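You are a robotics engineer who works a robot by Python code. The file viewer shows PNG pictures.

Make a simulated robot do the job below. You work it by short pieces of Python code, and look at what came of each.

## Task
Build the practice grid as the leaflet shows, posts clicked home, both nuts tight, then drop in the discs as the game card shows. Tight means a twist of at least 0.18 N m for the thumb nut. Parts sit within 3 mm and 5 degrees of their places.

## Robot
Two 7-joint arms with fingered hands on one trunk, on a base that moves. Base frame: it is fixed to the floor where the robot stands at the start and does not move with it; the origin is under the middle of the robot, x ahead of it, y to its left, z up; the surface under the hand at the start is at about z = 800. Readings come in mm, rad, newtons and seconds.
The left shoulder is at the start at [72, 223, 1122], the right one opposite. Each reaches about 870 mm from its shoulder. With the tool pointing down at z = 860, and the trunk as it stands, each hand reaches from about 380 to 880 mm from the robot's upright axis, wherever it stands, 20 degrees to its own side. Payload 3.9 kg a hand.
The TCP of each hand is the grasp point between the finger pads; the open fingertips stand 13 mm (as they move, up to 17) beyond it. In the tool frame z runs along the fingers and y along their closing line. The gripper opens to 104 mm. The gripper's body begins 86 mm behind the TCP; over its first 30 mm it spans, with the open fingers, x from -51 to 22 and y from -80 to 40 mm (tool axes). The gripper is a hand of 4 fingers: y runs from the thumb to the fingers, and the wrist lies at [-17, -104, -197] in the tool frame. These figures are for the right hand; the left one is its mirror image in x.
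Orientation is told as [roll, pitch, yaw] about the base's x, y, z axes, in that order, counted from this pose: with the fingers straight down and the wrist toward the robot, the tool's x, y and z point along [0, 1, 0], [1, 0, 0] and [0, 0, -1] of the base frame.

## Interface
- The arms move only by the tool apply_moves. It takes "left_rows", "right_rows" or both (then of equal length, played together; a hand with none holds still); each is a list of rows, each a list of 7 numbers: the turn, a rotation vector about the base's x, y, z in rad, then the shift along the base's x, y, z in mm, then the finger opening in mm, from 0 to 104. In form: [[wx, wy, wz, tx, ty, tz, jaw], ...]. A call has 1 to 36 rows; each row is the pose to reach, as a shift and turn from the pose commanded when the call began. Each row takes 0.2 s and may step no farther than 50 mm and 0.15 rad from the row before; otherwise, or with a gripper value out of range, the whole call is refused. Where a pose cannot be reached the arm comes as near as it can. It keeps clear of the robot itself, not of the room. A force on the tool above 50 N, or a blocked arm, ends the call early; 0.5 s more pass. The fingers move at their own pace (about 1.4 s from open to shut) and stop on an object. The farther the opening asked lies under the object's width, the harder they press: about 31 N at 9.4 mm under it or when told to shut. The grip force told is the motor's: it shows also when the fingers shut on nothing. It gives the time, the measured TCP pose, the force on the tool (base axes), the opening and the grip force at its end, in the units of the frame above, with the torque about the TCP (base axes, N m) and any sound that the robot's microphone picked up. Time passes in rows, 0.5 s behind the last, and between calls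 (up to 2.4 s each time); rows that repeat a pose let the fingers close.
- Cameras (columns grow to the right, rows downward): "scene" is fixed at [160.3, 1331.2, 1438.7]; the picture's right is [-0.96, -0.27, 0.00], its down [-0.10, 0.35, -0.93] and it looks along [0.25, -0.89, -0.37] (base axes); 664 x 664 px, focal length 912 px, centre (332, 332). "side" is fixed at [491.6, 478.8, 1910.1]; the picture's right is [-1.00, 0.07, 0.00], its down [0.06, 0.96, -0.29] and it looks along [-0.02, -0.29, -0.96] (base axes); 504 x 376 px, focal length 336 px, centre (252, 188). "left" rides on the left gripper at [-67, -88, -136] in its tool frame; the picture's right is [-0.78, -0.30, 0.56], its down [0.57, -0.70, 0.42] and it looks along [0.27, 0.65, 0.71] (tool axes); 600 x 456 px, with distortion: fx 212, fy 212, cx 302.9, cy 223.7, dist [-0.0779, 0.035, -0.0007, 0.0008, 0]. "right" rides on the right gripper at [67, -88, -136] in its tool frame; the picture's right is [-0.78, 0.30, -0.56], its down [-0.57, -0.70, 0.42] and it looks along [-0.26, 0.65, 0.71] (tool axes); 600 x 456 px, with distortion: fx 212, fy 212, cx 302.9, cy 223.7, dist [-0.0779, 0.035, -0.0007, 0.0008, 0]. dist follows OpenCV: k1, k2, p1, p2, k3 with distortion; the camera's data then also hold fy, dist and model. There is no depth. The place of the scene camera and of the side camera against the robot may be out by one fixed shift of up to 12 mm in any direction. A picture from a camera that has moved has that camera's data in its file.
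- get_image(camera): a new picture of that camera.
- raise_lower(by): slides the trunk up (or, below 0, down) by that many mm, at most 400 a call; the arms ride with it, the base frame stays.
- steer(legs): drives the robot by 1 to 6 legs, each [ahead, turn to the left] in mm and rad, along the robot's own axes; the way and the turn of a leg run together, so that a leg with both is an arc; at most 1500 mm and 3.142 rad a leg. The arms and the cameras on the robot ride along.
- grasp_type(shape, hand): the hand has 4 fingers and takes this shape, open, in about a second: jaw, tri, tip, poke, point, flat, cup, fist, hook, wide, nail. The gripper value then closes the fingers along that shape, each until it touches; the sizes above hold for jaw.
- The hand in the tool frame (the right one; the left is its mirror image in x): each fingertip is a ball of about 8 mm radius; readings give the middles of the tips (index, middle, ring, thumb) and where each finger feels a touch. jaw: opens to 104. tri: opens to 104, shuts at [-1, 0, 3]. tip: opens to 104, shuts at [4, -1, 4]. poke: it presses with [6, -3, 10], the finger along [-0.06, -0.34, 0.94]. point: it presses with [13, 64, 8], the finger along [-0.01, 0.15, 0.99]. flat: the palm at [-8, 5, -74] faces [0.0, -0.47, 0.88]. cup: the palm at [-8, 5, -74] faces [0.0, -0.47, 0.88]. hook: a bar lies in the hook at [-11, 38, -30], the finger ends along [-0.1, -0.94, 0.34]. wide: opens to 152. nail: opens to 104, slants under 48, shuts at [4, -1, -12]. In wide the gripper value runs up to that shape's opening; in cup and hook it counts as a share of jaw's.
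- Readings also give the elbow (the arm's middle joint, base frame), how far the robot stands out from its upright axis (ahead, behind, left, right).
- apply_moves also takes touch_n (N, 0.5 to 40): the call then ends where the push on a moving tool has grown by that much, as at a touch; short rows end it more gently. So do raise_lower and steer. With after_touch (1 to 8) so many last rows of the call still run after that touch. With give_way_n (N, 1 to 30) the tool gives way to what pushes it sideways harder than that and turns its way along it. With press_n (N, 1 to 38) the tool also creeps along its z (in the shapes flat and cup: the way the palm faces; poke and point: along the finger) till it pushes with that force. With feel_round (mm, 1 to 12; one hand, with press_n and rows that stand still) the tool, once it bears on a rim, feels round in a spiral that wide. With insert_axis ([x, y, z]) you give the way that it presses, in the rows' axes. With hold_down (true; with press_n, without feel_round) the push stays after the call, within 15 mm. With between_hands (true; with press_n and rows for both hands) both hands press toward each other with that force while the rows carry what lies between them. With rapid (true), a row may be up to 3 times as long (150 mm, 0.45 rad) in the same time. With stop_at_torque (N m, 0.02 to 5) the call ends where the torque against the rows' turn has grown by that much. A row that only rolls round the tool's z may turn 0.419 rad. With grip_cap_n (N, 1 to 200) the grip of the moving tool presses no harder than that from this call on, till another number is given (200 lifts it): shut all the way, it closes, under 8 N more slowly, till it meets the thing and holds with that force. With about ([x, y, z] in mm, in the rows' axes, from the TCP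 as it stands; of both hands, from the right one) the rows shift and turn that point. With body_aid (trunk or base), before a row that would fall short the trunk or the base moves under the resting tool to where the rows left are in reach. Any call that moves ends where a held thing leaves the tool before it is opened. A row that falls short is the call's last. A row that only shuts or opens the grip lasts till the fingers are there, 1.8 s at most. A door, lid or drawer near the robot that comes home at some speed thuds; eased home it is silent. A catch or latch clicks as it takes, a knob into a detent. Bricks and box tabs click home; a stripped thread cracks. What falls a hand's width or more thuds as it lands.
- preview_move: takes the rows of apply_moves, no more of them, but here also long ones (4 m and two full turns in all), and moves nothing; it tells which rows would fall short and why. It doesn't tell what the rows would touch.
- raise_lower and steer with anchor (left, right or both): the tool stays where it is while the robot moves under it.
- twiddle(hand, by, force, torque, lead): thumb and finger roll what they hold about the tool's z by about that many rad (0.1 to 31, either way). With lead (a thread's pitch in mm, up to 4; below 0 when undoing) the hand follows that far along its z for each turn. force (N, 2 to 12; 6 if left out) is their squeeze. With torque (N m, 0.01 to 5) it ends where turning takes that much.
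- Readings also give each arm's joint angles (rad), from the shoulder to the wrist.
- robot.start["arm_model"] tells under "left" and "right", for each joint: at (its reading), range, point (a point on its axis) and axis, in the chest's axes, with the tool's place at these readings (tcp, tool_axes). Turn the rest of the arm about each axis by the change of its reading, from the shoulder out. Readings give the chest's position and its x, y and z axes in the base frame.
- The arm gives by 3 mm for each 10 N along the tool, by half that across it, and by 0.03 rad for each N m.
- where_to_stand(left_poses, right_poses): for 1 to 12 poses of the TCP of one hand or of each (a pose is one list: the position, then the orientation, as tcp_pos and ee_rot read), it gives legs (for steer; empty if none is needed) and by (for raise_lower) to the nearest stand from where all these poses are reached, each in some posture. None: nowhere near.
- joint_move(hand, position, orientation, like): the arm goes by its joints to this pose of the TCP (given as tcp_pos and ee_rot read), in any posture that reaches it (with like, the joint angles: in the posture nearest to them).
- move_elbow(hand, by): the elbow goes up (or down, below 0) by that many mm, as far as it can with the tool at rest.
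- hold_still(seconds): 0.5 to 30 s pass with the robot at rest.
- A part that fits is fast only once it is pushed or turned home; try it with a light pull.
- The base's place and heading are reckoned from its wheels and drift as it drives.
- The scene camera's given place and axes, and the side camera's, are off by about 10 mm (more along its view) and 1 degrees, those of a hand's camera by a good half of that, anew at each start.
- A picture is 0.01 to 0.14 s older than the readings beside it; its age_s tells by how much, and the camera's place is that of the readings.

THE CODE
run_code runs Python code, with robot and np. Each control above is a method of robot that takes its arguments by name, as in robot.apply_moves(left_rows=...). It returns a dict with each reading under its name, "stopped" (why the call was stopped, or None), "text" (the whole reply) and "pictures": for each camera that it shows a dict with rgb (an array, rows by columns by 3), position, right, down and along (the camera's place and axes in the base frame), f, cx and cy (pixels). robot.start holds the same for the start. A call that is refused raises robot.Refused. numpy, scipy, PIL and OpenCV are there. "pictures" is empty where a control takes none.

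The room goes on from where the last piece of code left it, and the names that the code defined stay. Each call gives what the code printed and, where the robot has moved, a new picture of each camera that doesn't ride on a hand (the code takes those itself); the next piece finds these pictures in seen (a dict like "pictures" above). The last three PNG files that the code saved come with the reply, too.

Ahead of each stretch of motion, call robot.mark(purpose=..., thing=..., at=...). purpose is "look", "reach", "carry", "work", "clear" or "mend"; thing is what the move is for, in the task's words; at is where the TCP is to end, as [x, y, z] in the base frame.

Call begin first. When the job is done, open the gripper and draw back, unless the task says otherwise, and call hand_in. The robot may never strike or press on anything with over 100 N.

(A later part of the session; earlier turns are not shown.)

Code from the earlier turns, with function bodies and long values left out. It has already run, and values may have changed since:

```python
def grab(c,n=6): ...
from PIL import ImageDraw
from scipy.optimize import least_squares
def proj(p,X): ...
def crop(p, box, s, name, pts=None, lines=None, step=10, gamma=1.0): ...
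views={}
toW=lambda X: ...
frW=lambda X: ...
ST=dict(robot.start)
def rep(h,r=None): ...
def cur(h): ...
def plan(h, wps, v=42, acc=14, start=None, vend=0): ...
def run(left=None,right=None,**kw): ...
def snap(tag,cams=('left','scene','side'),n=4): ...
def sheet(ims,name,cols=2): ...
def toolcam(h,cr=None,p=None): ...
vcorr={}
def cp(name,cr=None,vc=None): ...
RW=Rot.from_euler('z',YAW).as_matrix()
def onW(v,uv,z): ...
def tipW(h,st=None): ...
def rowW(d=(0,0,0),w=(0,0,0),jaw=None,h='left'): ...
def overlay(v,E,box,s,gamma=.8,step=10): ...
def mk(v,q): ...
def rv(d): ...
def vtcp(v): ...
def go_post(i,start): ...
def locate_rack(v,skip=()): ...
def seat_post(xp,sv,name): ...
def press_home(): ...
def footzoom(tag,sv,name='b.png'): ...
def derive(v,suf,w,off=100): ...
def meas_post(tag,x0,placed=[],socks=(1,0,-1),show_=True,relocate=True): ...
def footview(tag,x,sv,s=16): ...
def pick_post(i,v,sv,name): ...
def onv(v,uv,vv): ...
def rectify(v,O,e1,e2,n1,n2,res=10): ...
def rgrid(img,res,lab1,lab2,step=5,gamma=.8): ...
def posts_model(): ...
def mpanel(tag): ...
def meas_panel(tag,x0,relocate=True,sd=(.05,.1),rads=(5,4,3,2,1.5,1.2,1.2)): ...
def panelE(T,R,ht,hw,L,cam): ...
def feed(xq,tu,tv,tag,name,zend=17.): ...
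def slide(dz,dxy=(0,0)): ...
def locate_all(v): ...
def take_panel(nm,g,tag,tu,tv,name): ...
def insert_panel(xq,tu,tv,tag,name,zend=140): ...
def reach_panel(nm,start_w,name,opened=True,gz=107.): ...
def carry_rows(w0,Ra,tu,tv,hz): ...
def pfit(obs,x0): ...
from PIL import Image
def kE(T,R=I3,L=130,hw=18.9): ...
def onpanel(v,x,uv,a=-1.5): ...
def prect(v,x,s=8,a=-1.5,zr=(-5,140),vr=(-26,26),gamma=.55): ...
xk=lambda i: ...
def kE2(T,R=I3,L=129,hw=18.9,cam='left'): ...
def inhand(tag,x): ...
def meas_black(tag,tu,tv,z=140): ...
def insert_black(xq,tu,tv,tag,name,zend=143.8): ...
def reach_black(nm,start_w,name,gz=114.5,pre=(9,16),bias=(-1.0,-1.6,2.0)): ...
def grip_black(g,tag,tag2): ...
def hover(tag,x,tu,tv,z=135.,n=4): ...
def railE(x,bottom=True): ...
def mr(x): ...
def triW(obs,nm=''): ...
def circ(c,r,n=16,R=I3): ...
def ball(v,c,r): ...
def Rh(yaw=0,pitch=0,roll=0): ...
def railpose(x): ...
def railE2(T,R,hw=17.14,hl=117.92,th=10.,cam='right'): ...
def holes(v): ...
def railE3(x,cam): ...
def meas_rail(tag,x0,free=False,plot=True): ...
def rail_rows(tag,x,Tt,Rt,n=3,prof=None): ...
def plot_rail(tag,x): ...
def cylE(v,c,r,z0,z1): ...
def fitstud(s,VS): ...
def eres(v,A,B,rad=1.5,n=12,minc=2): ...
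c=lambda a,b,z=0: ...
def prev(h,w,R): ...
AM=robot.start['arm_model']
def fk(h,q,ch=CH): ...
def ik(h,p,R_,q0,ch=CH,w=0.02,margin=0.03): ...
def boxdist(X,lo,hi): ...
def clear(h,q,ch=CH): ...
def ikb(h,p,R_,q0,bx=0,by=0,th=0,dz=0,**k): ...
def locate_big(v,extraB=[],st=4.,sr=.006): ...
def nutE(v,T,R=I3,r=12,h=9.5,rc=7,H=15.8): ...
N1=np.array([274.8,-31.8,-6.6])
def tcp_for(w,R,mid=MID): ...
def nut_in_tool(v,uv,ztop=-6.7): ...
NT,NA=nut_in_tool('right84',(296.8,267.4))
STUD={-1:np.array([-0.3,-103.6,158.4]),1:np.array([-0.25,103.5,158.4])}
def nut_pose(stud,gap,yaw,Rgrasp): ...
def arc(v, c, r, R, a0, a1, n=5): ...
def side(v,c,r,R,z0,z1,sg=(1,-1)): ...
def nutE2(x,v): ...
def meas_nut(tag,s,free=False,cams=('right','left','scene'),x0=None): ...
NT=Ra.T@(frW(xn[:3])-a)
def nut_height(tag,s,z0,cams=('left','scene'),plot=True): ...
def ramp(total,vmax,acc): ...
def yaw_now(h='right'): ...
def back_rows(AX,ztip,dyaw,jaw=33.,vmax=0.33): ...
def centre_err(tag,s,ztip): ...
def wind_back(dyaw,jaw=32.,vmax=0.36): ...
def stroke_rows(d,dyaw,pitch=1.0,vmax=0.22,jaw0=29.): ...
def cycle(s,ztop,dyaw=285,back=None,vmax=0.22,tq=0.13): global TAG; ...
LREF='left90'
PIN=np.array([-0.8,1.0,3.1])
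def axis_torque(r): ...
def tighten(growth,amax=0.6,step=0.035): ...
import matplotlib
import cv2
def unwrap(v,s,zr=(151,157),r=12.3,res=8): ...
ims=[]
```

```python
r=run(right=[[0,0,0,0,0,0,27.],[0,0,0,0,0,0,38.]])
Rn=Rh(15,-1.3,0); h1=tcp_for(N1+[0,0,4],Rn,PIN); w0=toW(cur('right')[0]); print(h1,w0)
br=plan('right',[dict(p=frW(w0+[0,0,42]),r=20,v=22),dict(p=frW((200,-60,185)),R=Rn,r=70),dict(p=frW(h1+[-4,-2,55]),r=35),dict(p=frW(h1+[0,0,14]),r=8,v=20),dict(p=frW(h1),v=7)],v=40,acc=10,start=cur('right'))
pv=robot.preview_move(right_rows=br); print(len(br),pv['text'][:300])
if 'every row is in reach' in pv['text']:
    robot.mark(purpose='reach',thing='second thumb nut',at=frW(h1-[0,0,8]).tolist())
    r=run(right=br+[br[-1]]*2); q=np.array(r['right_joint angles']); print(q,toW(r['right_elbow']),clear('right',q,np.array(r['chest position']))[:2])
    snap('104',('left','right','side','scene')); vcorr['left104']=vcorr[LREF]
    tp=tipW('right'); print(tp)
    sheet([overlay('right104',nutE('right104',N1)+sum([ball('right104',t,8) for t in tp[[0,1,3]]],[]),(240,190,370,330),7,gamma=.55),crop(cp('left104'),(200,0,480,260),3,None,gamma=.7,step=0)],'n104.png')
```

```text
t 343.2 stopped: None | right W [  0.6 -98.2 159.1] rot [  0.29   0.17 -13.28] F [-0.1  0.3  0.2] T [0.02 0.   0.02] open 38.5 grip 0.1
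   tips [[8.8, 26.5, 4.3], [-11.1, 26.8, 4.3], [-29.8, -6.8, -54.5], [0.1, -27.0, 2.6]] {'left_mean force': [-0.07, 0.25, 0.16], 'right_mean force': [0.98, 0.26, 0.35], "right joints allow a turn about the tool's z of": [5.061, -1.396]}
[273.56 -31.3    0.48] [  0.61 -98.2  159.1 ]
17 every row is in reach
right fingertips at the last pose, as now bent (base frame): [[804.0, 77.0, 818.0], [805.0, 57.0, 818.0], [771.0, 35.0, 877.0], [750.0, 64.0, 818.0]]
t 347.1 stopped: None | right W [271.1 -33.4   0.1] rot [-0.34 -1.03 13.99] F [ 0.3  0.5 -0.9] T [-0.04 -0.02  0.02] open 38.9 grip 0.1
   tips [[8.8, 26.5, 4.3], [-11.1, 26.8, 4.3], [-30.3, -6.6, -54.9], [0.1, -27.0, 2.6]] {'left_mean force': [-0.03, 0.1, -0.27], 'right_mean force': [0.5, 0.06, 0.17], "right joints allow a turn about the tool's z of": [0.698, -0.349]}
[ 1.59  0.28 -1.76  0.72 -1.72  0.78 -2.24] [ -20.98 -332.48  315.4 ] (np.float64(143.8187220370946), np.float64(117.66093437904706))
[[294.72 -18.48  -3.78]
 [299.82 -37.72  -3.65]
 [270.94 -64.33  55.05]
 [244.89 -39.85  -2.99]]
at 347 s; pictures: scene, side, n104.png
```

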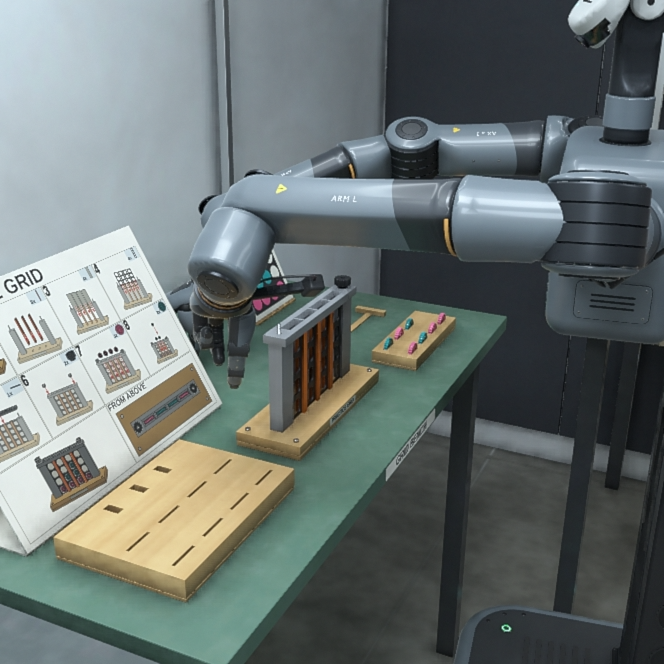

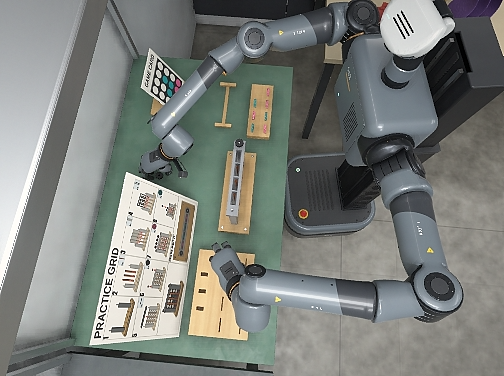

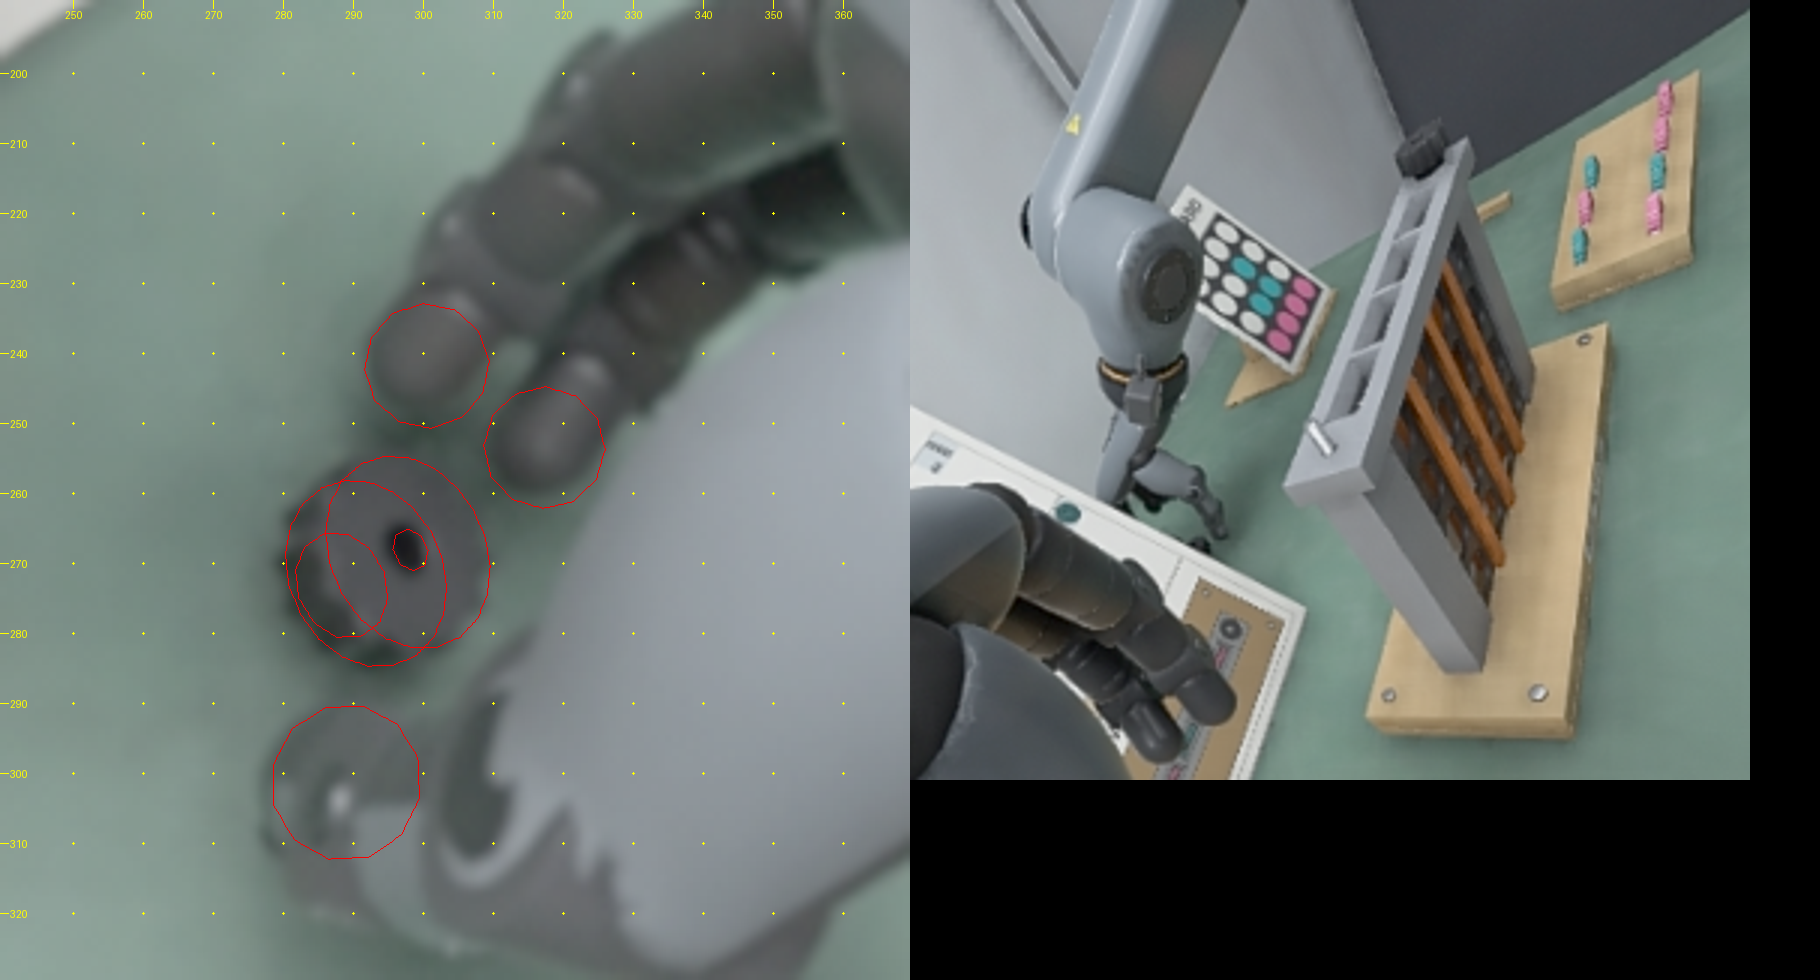

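```python
a,Ra=vtcp('right104'); Nw=onW('right104',(297.6,268.4),-6.7); d=Nw+[0,0,-4.0]-toW(a+Ra@PIN); print(Nw,toW(a),d)
rows=[rowW(d*[.6,.6,.4],jaw=37,h='right'),rowW(d*[1,1,.85],jaw=34,h='right'),rowW(d,jaw=31,h='right'),rowW(d,jaw=0,h='right')]
r=run(right=rows,grip_cap_n=8)
snap('105',('right',))
tp=tipW('right'); print(tp); p,R_=cur('right'); print([toW(p+R_@np.array(t)).round(1).tolist() for t in r.get('right_touch',[]) if t])
sheet([overlay('right105',nutE('right105',Nw),(250,220,340,320),9,gamma=.55),crop(cp('right105'),(250,220,340,320),9,None,gamma=.5)],'n105.png')
```

```text
[274.2 -31.6  -6.7] [270.54 -32.6   -0.01] [ 2.44  1.54 -7.61]
t 349.6 stopped: None | right W [276.  -31.6  -5.4] rot [-0.34 -1.03 13.99] F [0.1 0.  0.6] T [-0.01  0.01  0.04] open 20.8 grip 8.1
   tips [[8.3, 17.8, 3.8], [-11.4, 17.7, 4.7], [-29.8, -7.4, -59.2], [0.7, -16.8, 1.6]] {'right_touch': [[5.5, 13.9, 3.6], [-8.7, 12.3, 2.9], None, [0.4, -10.7, 3.7]], "right joints allow a turn about the tool's z of": [0.524, -0.349]}
[[291.36 -19.23  -8.93]
 [296.04 -38.37  -9.71]
 [274.93 -62.2   53.83]
 [259.59 -34.97  -7.31]]
[[288.2, -22.9, -8.8], [290.1, -37.1, -8.0], [265.6, -33.8, -9.3]]
at 350 s; pictures: scene, side, n105.png
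```

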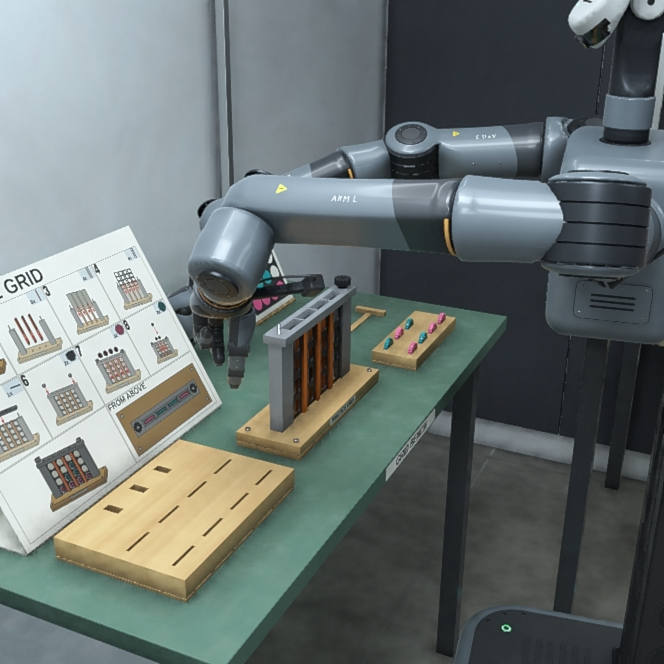

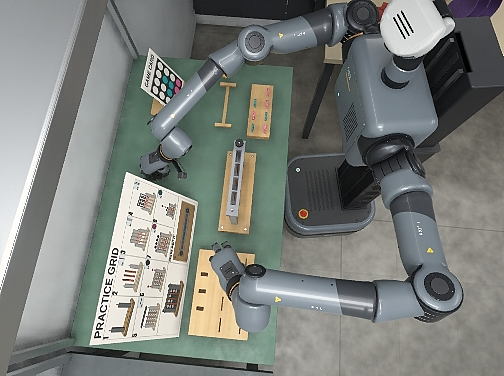

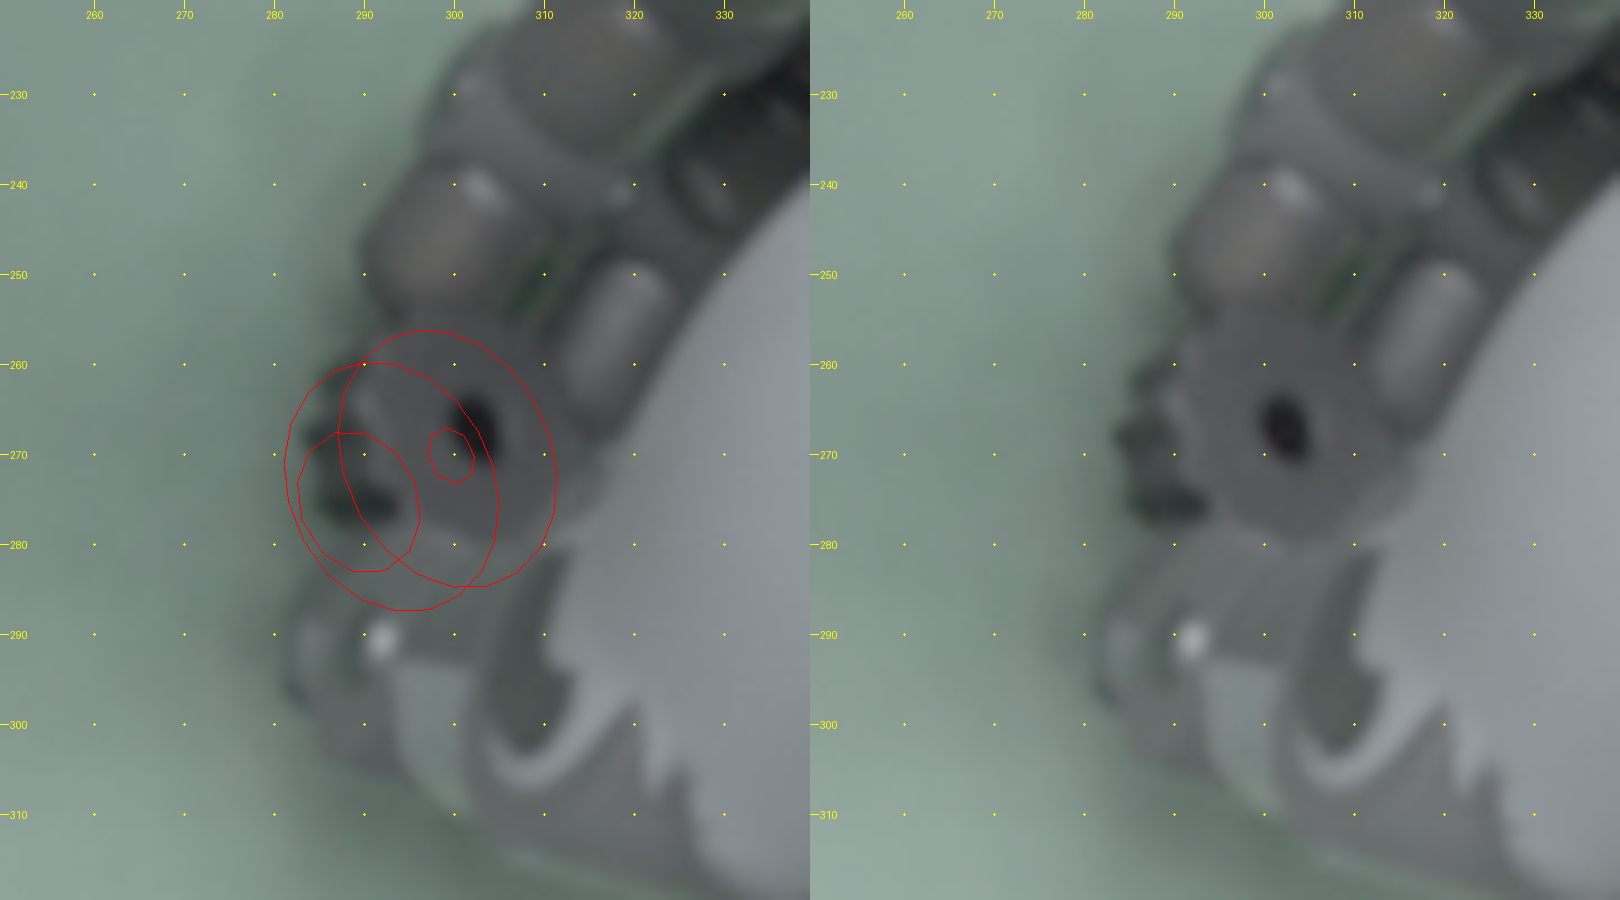

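```python
print(STUD,PIN,LREF)
rep('right');rep('left')
```

```text
{-1: array([   0. , -103.6,  158.4]), 1: array([ -0.25, 103.5 , 158.4 ])} [-0.8  1.   3.1] left90
t 349.6 stopped: None | right W [276.  -31.6  -5.4] rot [-0.34 -1.03 13.99] F [0.1 0.  0.6] T [-0.01  0.01  0.04] open 20.8 grip 8.1
   tips [[8.3, 17.8, 3.8], [-11.4, 17.7, 4.7], [-29.8, -7.4, -59.2], [0.7, -16.8, 1.6]] {"left joints allow a turn about the tool's z of": [2.269, -3.665], "right joints allow a turn about the tool's z of": [0.524, -0.349], 'left_touch': [[-7.8, 1.6, 2.4], [10.6, -0.4, 2.9], None, [-0.6, -1.6, 3.2]], 'heard': 'snap', 'stopped in row 6 (left hand)': "the force on the tool changed by as much as was asked; the commanded pose now lies on the row's line, as far along as the tool got", 'stopped in row 5 (left hand)': "the force on the tool changed by as much as was asked; the commanded pose now lies on the row's line, as far along as the tool got", 'left_mean force': [-0.03, 0.1, -0.27], 'right_mean force': [0.5, 0.06, 0.17], 'stopped in row 3 (left hand)': "the force on the tool changed by as much as was asked; the commanded pose now lies on the row's line, as far along as the tool got", 'right_touch': [[5.5, 13.9, 3.6], [-8.7, 12.3, 2.9], None, [0.4, -10.7, 3.7]], 'stopped in row 5 (right hand)': "the force on the tool changed by as much as was asked; the commanded pose now lies on the row's line, as far along as the tool got", 'stopped in row 4 (right hand)': "the force on the tool changed by as much as was asked; the commanded pose now lies on the row's line, as far along as the tool got", 'fingers rolled': 6.301, 'strokes': 3, 'stopped in row 23 (right hand)': 'the torque grew by the amount asked; the commanded pose is now the measured one', 'stopped in row 10 (right hand)': 'the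 torque grew by the amount asked; the commanded pose is now the measured one'}
t 349.6 stopped: None | left W [ -8.1 241.7 154.2] rot [  0.17  -7.91 -49.95] F [-0.3 -0.6  0.1] T [ 0.01 -0.01  0.  ] open 35.7 grip 0.1
   tips [[-8.7, 25.7, 4.1], [11.8, 25.8, 3.4], [30.5, -6.8, -54.1], [-0.5, -26.0, 3.0]] {"left joints allow a turn about the tool's z of": [2.269, -3.665], "right joints allow a turn about the tool's z of": [0.524, -0.349], 'left_touch': [[-7.8, 1.6, 2.4], [10.6, -0.4, 2.9], None, [-0.6, -1.6, 3.2]], 'heard': 'snap', 'stopped in row 6 (left hand)': "the force on the tool changed by as much as was asked; the commanded pose now lies on the row's line, as far along as the tool got", 'stopped in row 5 (left hand)': "the force on the tool changed by as much as was asked; the commanded pose now lies on the row's line, as far along as the tool got", 'left_mean force': [-0.03, 0.1, -0.27], 'right_mean force': [0.5, 0.06, 0.17], 'stopped in row 3 (left hand)': "the force on the tool changed by as much as was asked; the commanded pose now lies on the row's line, as far along as the tool got", 'right_touch': [[5.5, 13.9, 3.6], [-8.7, 12.3, 2.9], None, [0.4, -10.7, 3.7]], 'stopped in row 5 (right hand)': "the force on the tool changed by as much as was asked; the commanded pose now lies on the row's line, as far along as the tool got", 'stopped in row 4 (right hand)': "the force on the tool changed by as much as was asked; the commanded pose now lies on the row's line, as far along as the tool got", 'fingers rolled': 6.301, 'strokes': 3, 'stopped in row 23 (right hand)': 'the torque grew by the amount asked; the commanded pose is now the measured one', 'stopped in row 10 (right hand)': 'the torque grew by the amount asked; the commanded pose is now the measured one'}
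at 350 s; pictures: none, as the robot has not moved
```

```python
TAG=106
snap('106',('right','scene','side','left'),n=4)
Image.fromarray(views['right106']['p']['rgb']).resize((1200,912),Image.BICUBIC).save('r.png')
Image.fromarray(views['scene106']['p']['rgb']).resize((1000,1000),Image.BICUBIC).save('s.png')
crop(views['right106']['p'],(270,230,335,295),12,'c.png',gamma=.6,step=5)
```

```text
at 350 s; pictures: r.png, s.png, c.png
```

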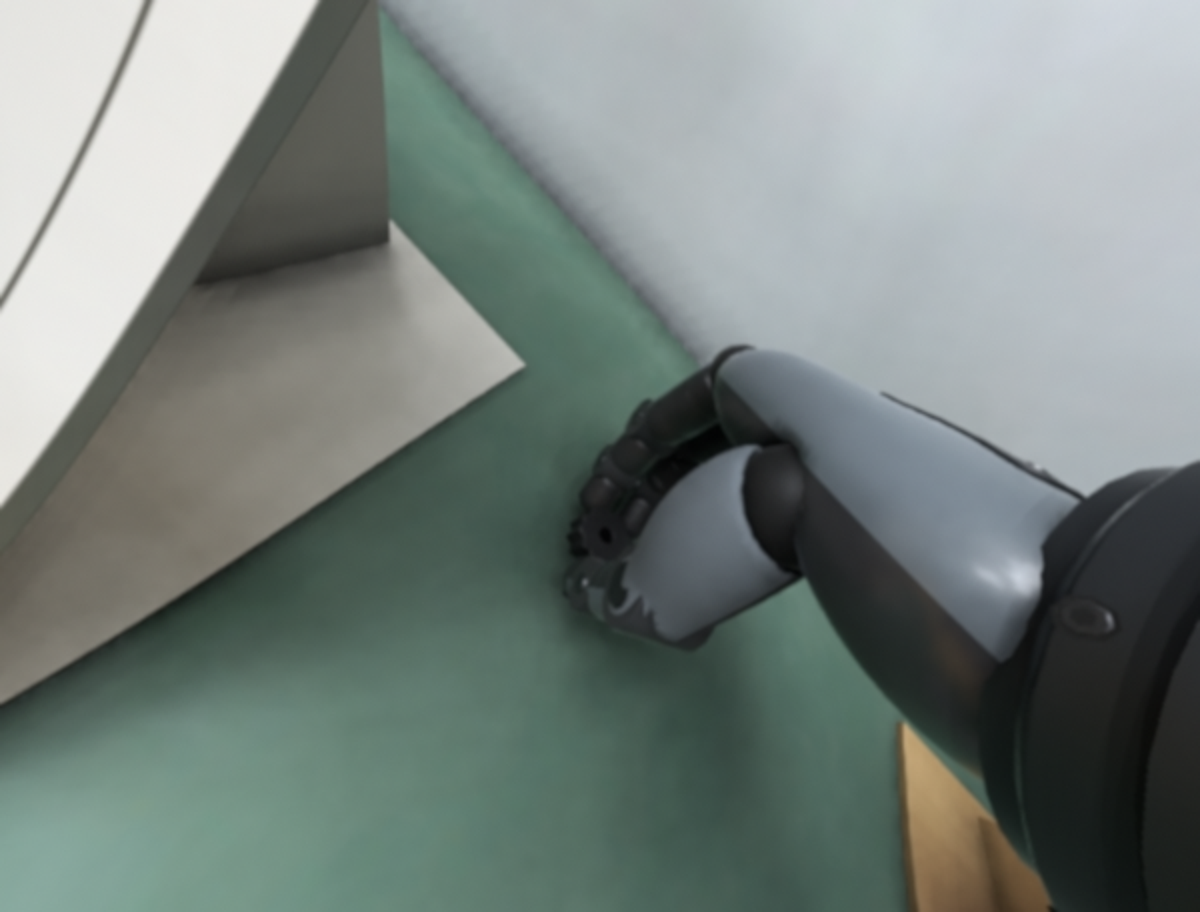

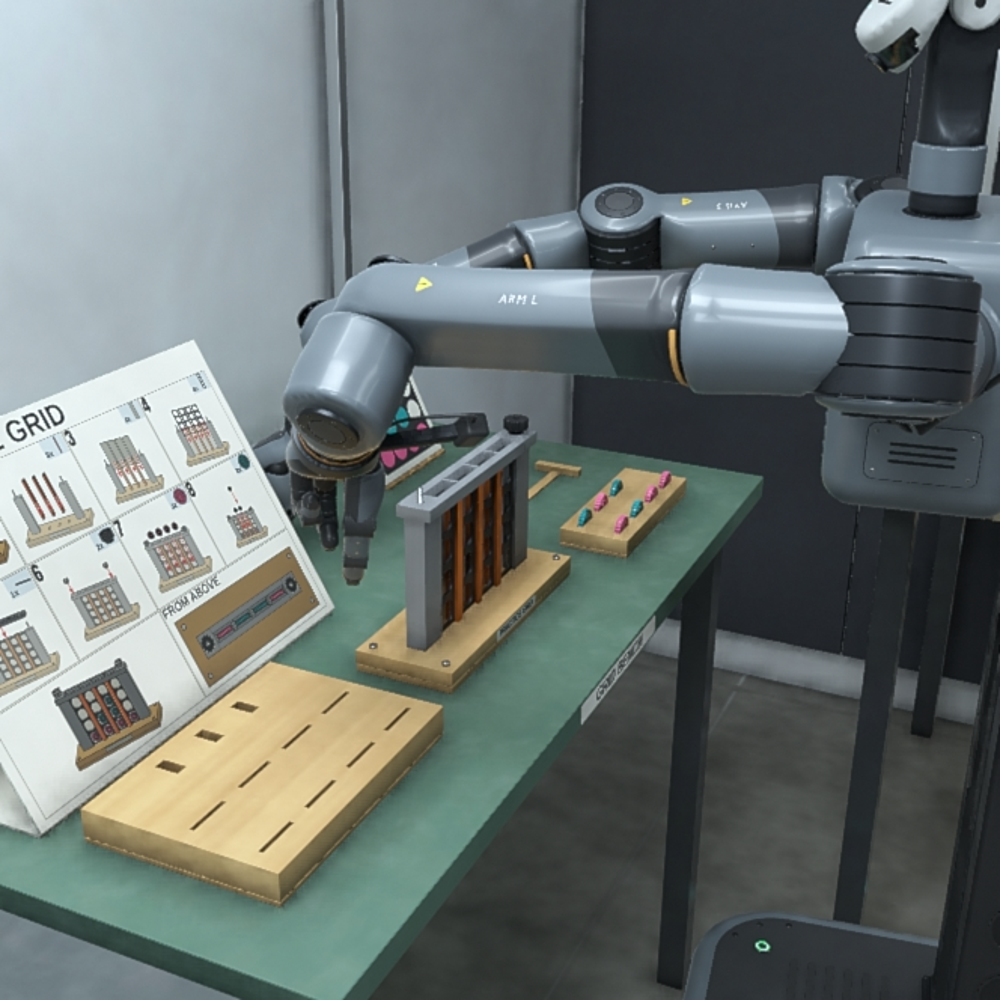

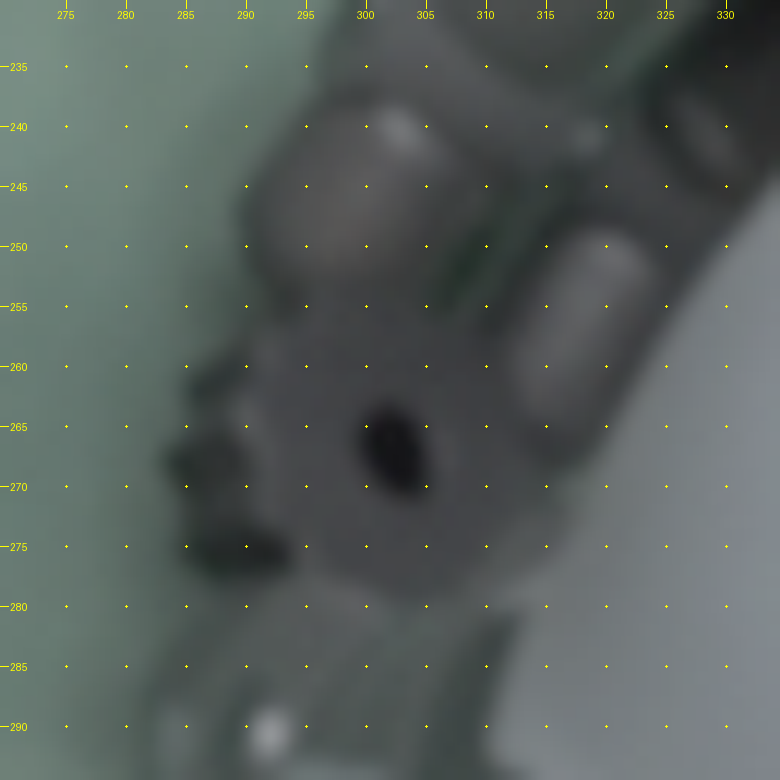

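```python
print('first nut',NT,NA)
NT1,NA1=NT.copy(),NA.copy()
print('vcorr105',vcorr.get('right105'))
NT,NA=nut_in_tool('right105',(302.3,267.3)); print(NT,NA)
p0,RG2=cur('right')
print(vtcp('right105')[1]@RG2.T, toW(vtcp('right105')[0]))
print('axis in tool by readings',RG2.T@np.array([0,0,1.]))
q=np.array(ST['right_joint angles']); print(q, AM['right']['range'])
for yaw in (25,35,45,55):
    w,R_=nut_pose(STUD[1],9,yaw,RG2)
    qq,e=ikb('right',frW(w),R_,q,bx=61.5,by=-1.6,th=0.004); print(yaw,w,qq.round(2),round(e,2),prev.keys() if isinstance(prev,dict) else '')
```

```text
first nut [ 4.45 -0.36 -1.18] [-0.09  0.03 -1.  ]
vcorr105 None
[-1.01  3.66  1.19] [-0.01  0.02 -1.  ]
[[ 1. -0.  0.]
 [ 0.  1. -0.]
 [-0.  0.  1.]] [274.34 -31.98  -5.58]
axis in tool by readings [-0.01  0.02 -1.  ]
[ 1.58  0.25 -1.75  0.68 -1.71  0.77 -2.27] [[-1.15192, 2.96706], [-0.40143, 2.56563], [-2.56563, 2.56563], [0.03491, 2.51327], [-2.86234, 2.86234], [-2.00713, 2.00713], [-3.00197, 3.00197]]
25 [ -4.02 102.87 183.88] [ 2.05  0.25 -1.49  1.32 -1.72  1.22 -1.82] 0.0 
35 [ -3.85 102.22 183.88] [ 1.96  0.3  -1.41  1.37 -1.78  1.17 -2.  ] 0.0 
45 [ -3.57 101.62 183.88] [ 1.95  0.35 -1.44  1.4  -1.7   1.05 -2.18] 0.0 
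55 [ -3.19 101.07 183.88] [ 1.93  0.39 -1.46  1.4  -1.61  0.94 -2.41] 0.0
at 350 s; pictures: none, as the robot has not moved
```

```python
tc=toolcam('right')['position']; NT=tc+(NT-tc)*(-0.8-tc[2])/(NT[2]-tc[2]); print(NT)
w,R_=nut_pose(STUD[1],9,35,RG2); print(w)
w0=toW(p0)
Rm=nut_pose(STUD[1],9,20,RG2)[1]
wps=[dict(p=frW(w0+[0,0,14]),v=7,r=0),dict(p=frW(w0+[-8,-2,70]),v=30,r=40),dict(p=frW([150,-25,215]),R=Rm,v=42,r=70),dict(p=frW(w+[8,-5,26]),R=R_,v=40,r=22),dict(p=frW(w),R=R_,v=14)]
rows=plan('right',wps,v=42,acc=12); print(len(rows))
print(robot.preview_move(right_rows=rows)['text'][:400])
for r_ in rows: print(toW(p0+np.array(r_[3:6])).round(0),end=' ')
```

```text
[-0.06  2.39 -0.8 ]
[ -2.23 102.18 181.92]
18
every row is in reach
right fingertips at the last pose, as now bent (base frame): [[540.0, 259.0, 998.0], [548.0, 242.0, 998.0], [533.0, 214.0, 1060.0], [512.0, 237.0, 999.0]]
[276. -32.   1.] [276. -32.   8.] [275. -32.  19.] [271. -33.  40.] [263. -33.  67.] [243. -32.  96.] [219. -30. 128.] [194. -28. 159.] [167. -23. 187.] [136.  -8. 206.] [106.  13. 212.] [ 77.  37. 211.] [ 50.  60. 210.] [ 28.  78. 209.] [ 13.  91. 206.] [  4.  98. 198.] [ -1. 101. 187.] [ -2. 102. 182.]
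at 350 s; pictures: scene, side
```

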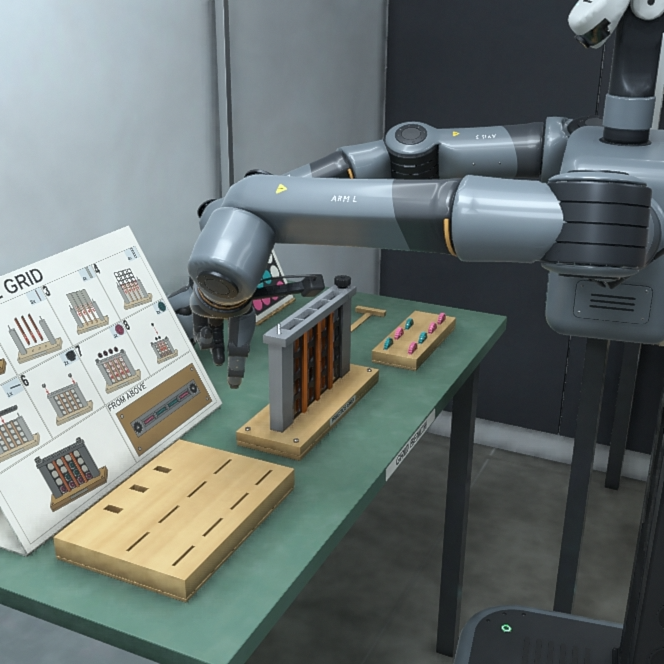

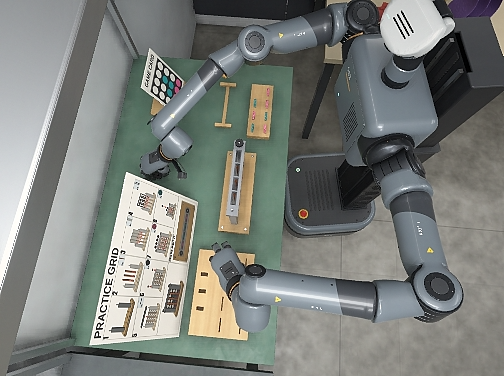

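```python
robot.mark(purpose='carry',thing='second thumb nut',at=[float(x) for x in frW(w-[0,0,15])])
r=run(right=rows+[rows[-1]]*2,grip_cap_n=8)
snap('107',('right','left','scene','side'),n=4)
x=meas_nut('107',1)
```

```text
t 354.0 stopped: None | right W [ -2.7 103.  178.2] rot [-0.17 -1.26 34.68] F [ 0.2 -0.1  0.3] T [-0.01  0.01 -0.05] open 20.5 grip 8.3
   tips [[8.3, 17.8, 3.8], [-10.4, 17.7, 2.6], [-30.0, -4.7, -63.8], [0.7, -16.8, 1.6]] {'left_mean force': [-0.22, -0.03, -0.04], 'right_mean force': [-0.36, 0.46, -0.35], 'right_touch': [[4.8, 13.5, 3.9], [-7.6, 12.3, 3.4], None, [1.3, -11.1, 3.0]], "right joints allow a turn about the tool's z of": [0.524, -0.698]}
right107 score 153 of 199, mad 0.12 corr [2.63 1.38 0.16 0.04 0.06 0.3 ] tcp [ -2.82 102.33 178.19] minus reading [-0.1  -0.63 -0.01]
left107 score 388 of 498, mad 0.12 corr [ 1.4   1.71  1.41  0.4   0.45 -0.3 ] tcp [ -9.35 242.11 153.57] minus reading [-1.29  0.46 -0.63]
predicted [ -0.84 103.64 179.03   0.12  -0.04]
left107 n 28 mad 0.17 {26: 0.5}
right107 n 5 mad 0.14 {}
scene107 n 21 mad 0.53 {28: 0.8, 34: 0.9, 35: 0.6, 37: -0.7}
nut [ -1.17 103.22 178.89 -10.49  -5.82  11.74  10.42   7.5   15.37   3.1 ] sd [0.21 0.43 0.21 0.87 1.11]
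 bottom minus stud top [ 0.63 -3.08  5.46]
at 354 s; pictures: scene, side, n107.png
```

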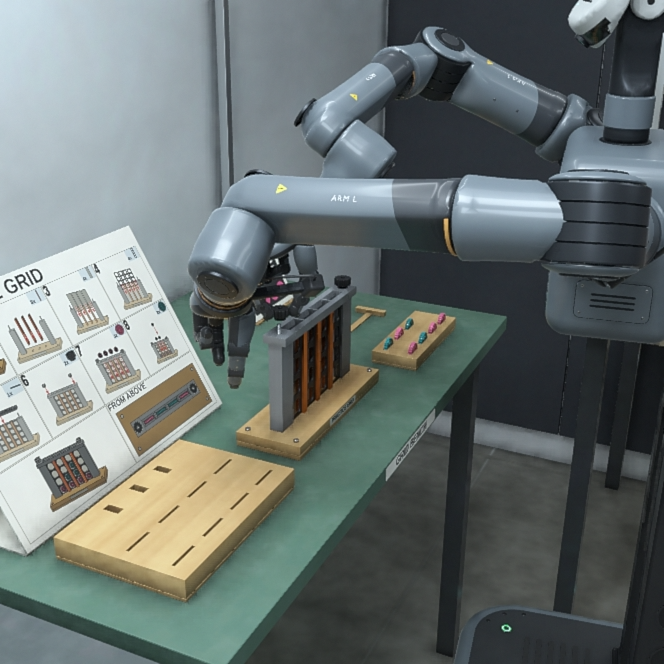

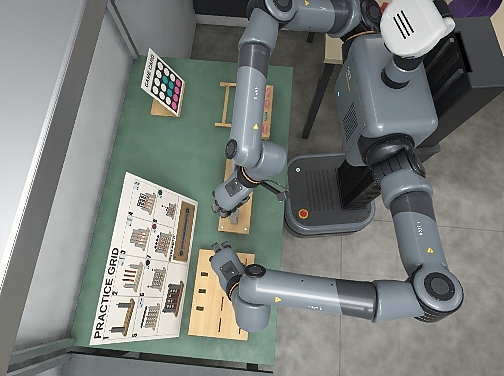

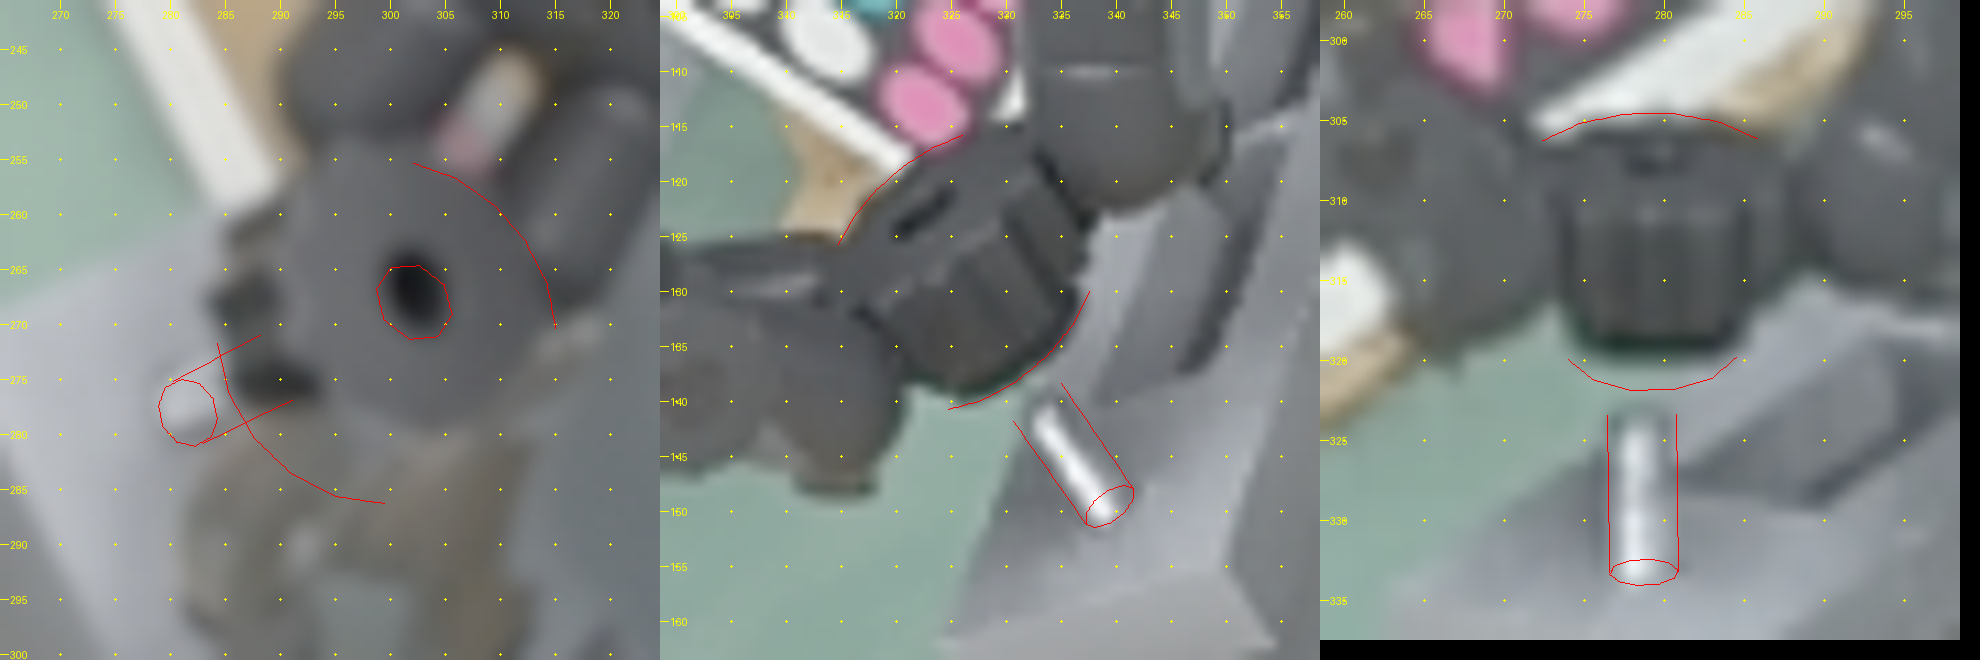

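```python
def show_nut(tag,x,name,cams=('right','left','scene'),s=1):
    ims=[];im2=[]
    for c in cams:
        v=c+tag; T=x[:3]; R=rv([x[3],x[4],0]); z=R[:,2]
        q=proj(cp(v),frW(T-[0,0,10]))[0].round(); w={'right':26,'left':24,'scene':16}[c]
        E=circ(T,3.1,10,R)+circ(T,11.7,24,R)+arc(v,T-z*10.4,11.7,R,-90,90)+arc(v,T-z*15.36,7.5,R,-90,90)
        box=(q[0]-w,q[1]-w,q[0]+w,q[1]+w)
        ims.append(overlay(v,E,box,640//(2*w),gamma=.5,step=5)); 
        img=views[v]['p']['rgb'].astype(float); g=np.clip((img-10)/75,0,1)**.8*255
        im2.append(crop(g.astype(np.uint8),box,640//(2*w),None,step=5))
    sheet(ims+im2,name,cols=3)
show_nut('107',np.r_[-1.2,103.4,179,0,0],'a.png')
```

```text
at 354 s; pictures: a.png
```

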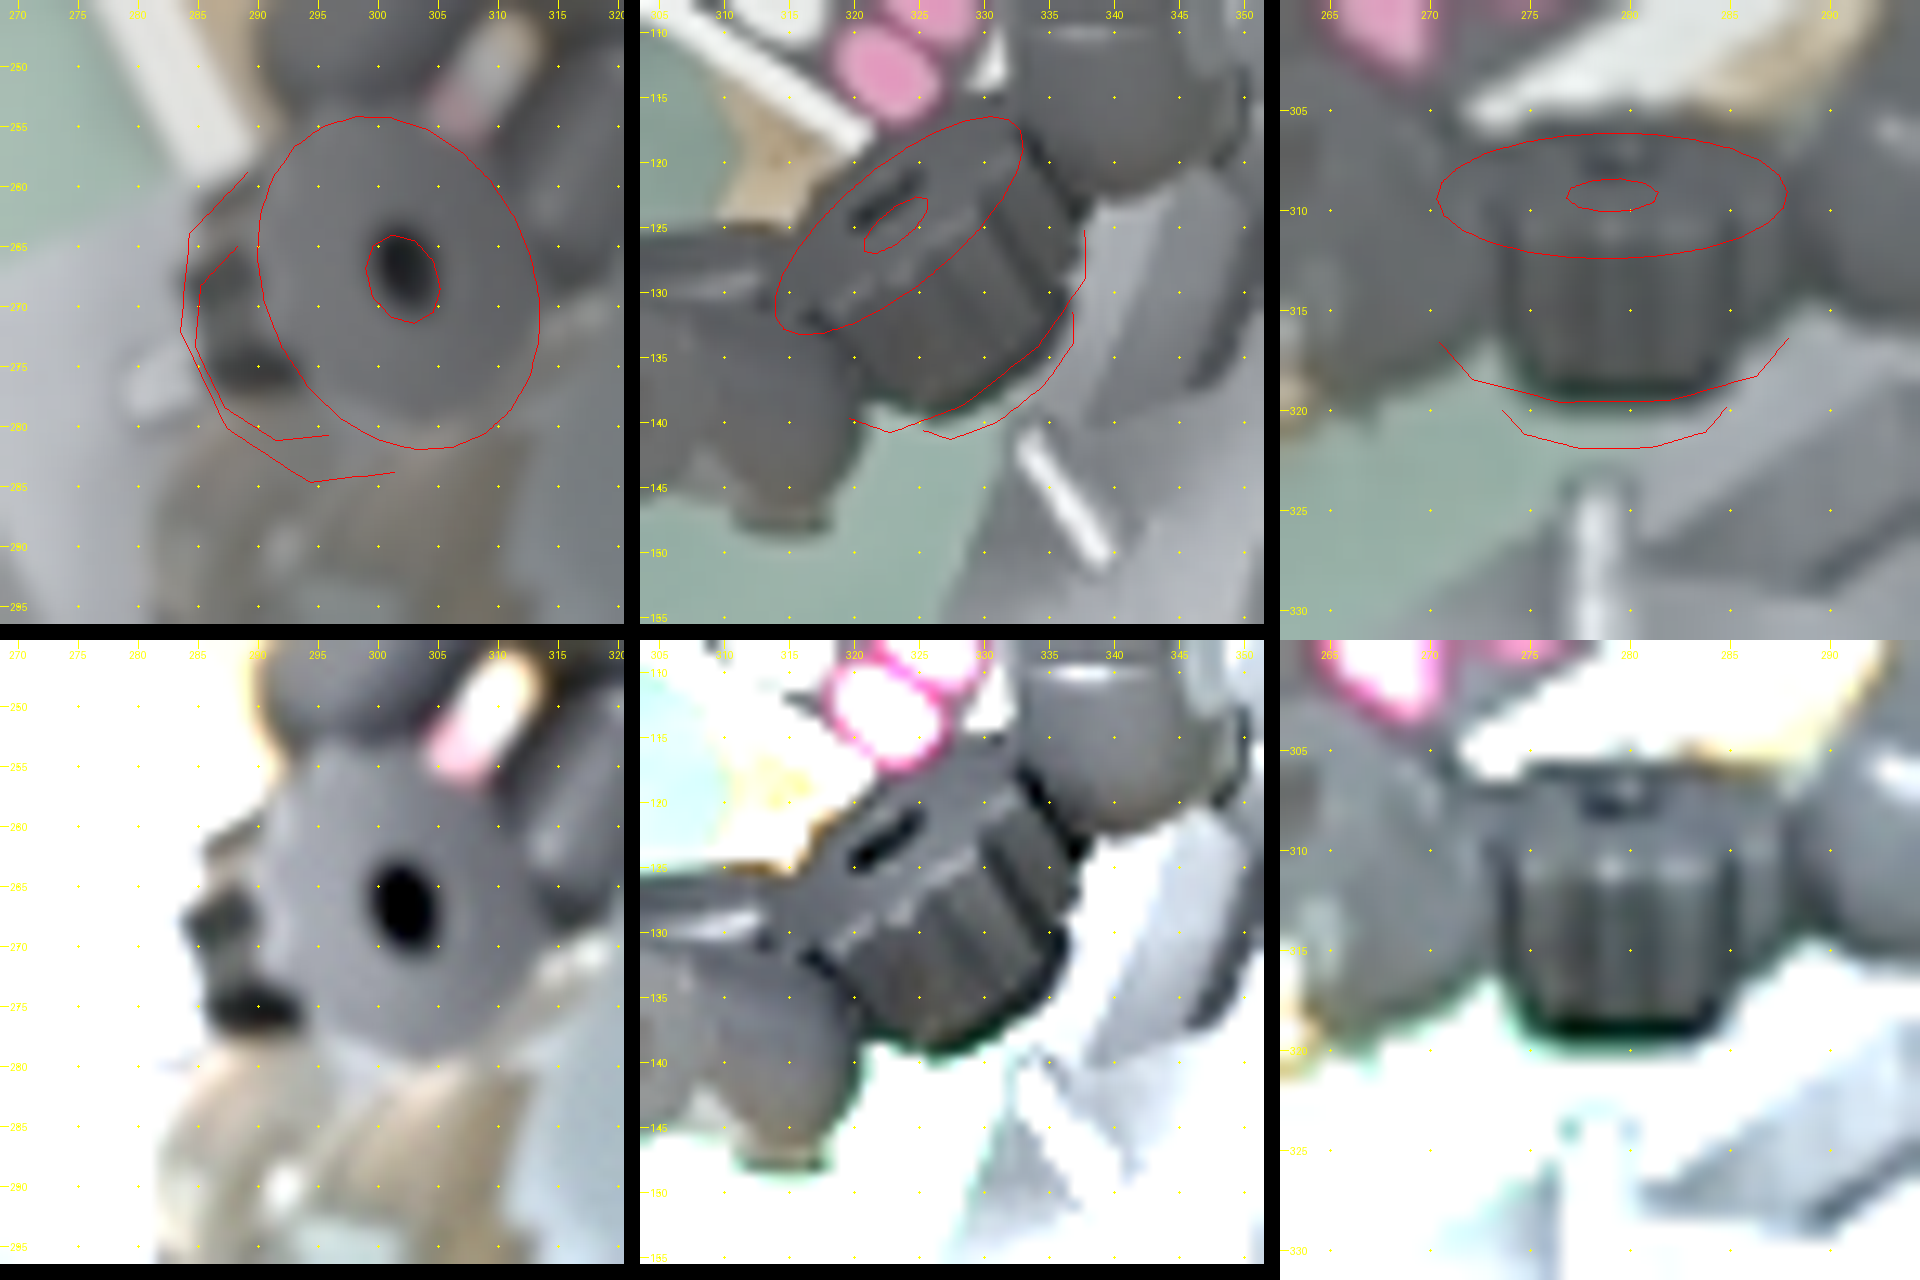

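```python
obs={'right107':(302.2,267.2),'left107':(322.5,123.1),'scene107':(279.4,307.8)}
def tri_pts(obs,x0):
    f=lambda x:np.concatenate([(proj(cp(v),frW(x))[0]-np.array(uv))*(0.6 if v.startswith('scene') else 1) for v,uv in obs.items()])
    s=least_squares(f,x0); return s.x,s.fun.round(2)
T,res=tri_pts(obs,np.array([0,103,179.])); print(T,res)
a,Ra=vtcp('right107'); print('in tool',Ra.T@(frW(T)-a), 'tool tilt', (Ra[:,2]@RW))
show_nut('107',np.r_[T,0,0],'a.png')
```

```text
[ -2.29 103.84 181.1 ] [ 0.22 -0.18  0.27  0.02  0.16  0.14]
in tool [ 0.93  1.35 -2.89] tool tilt [ 0.02  0.01 -1.  ]
at 354 s; pictures: a.png
```

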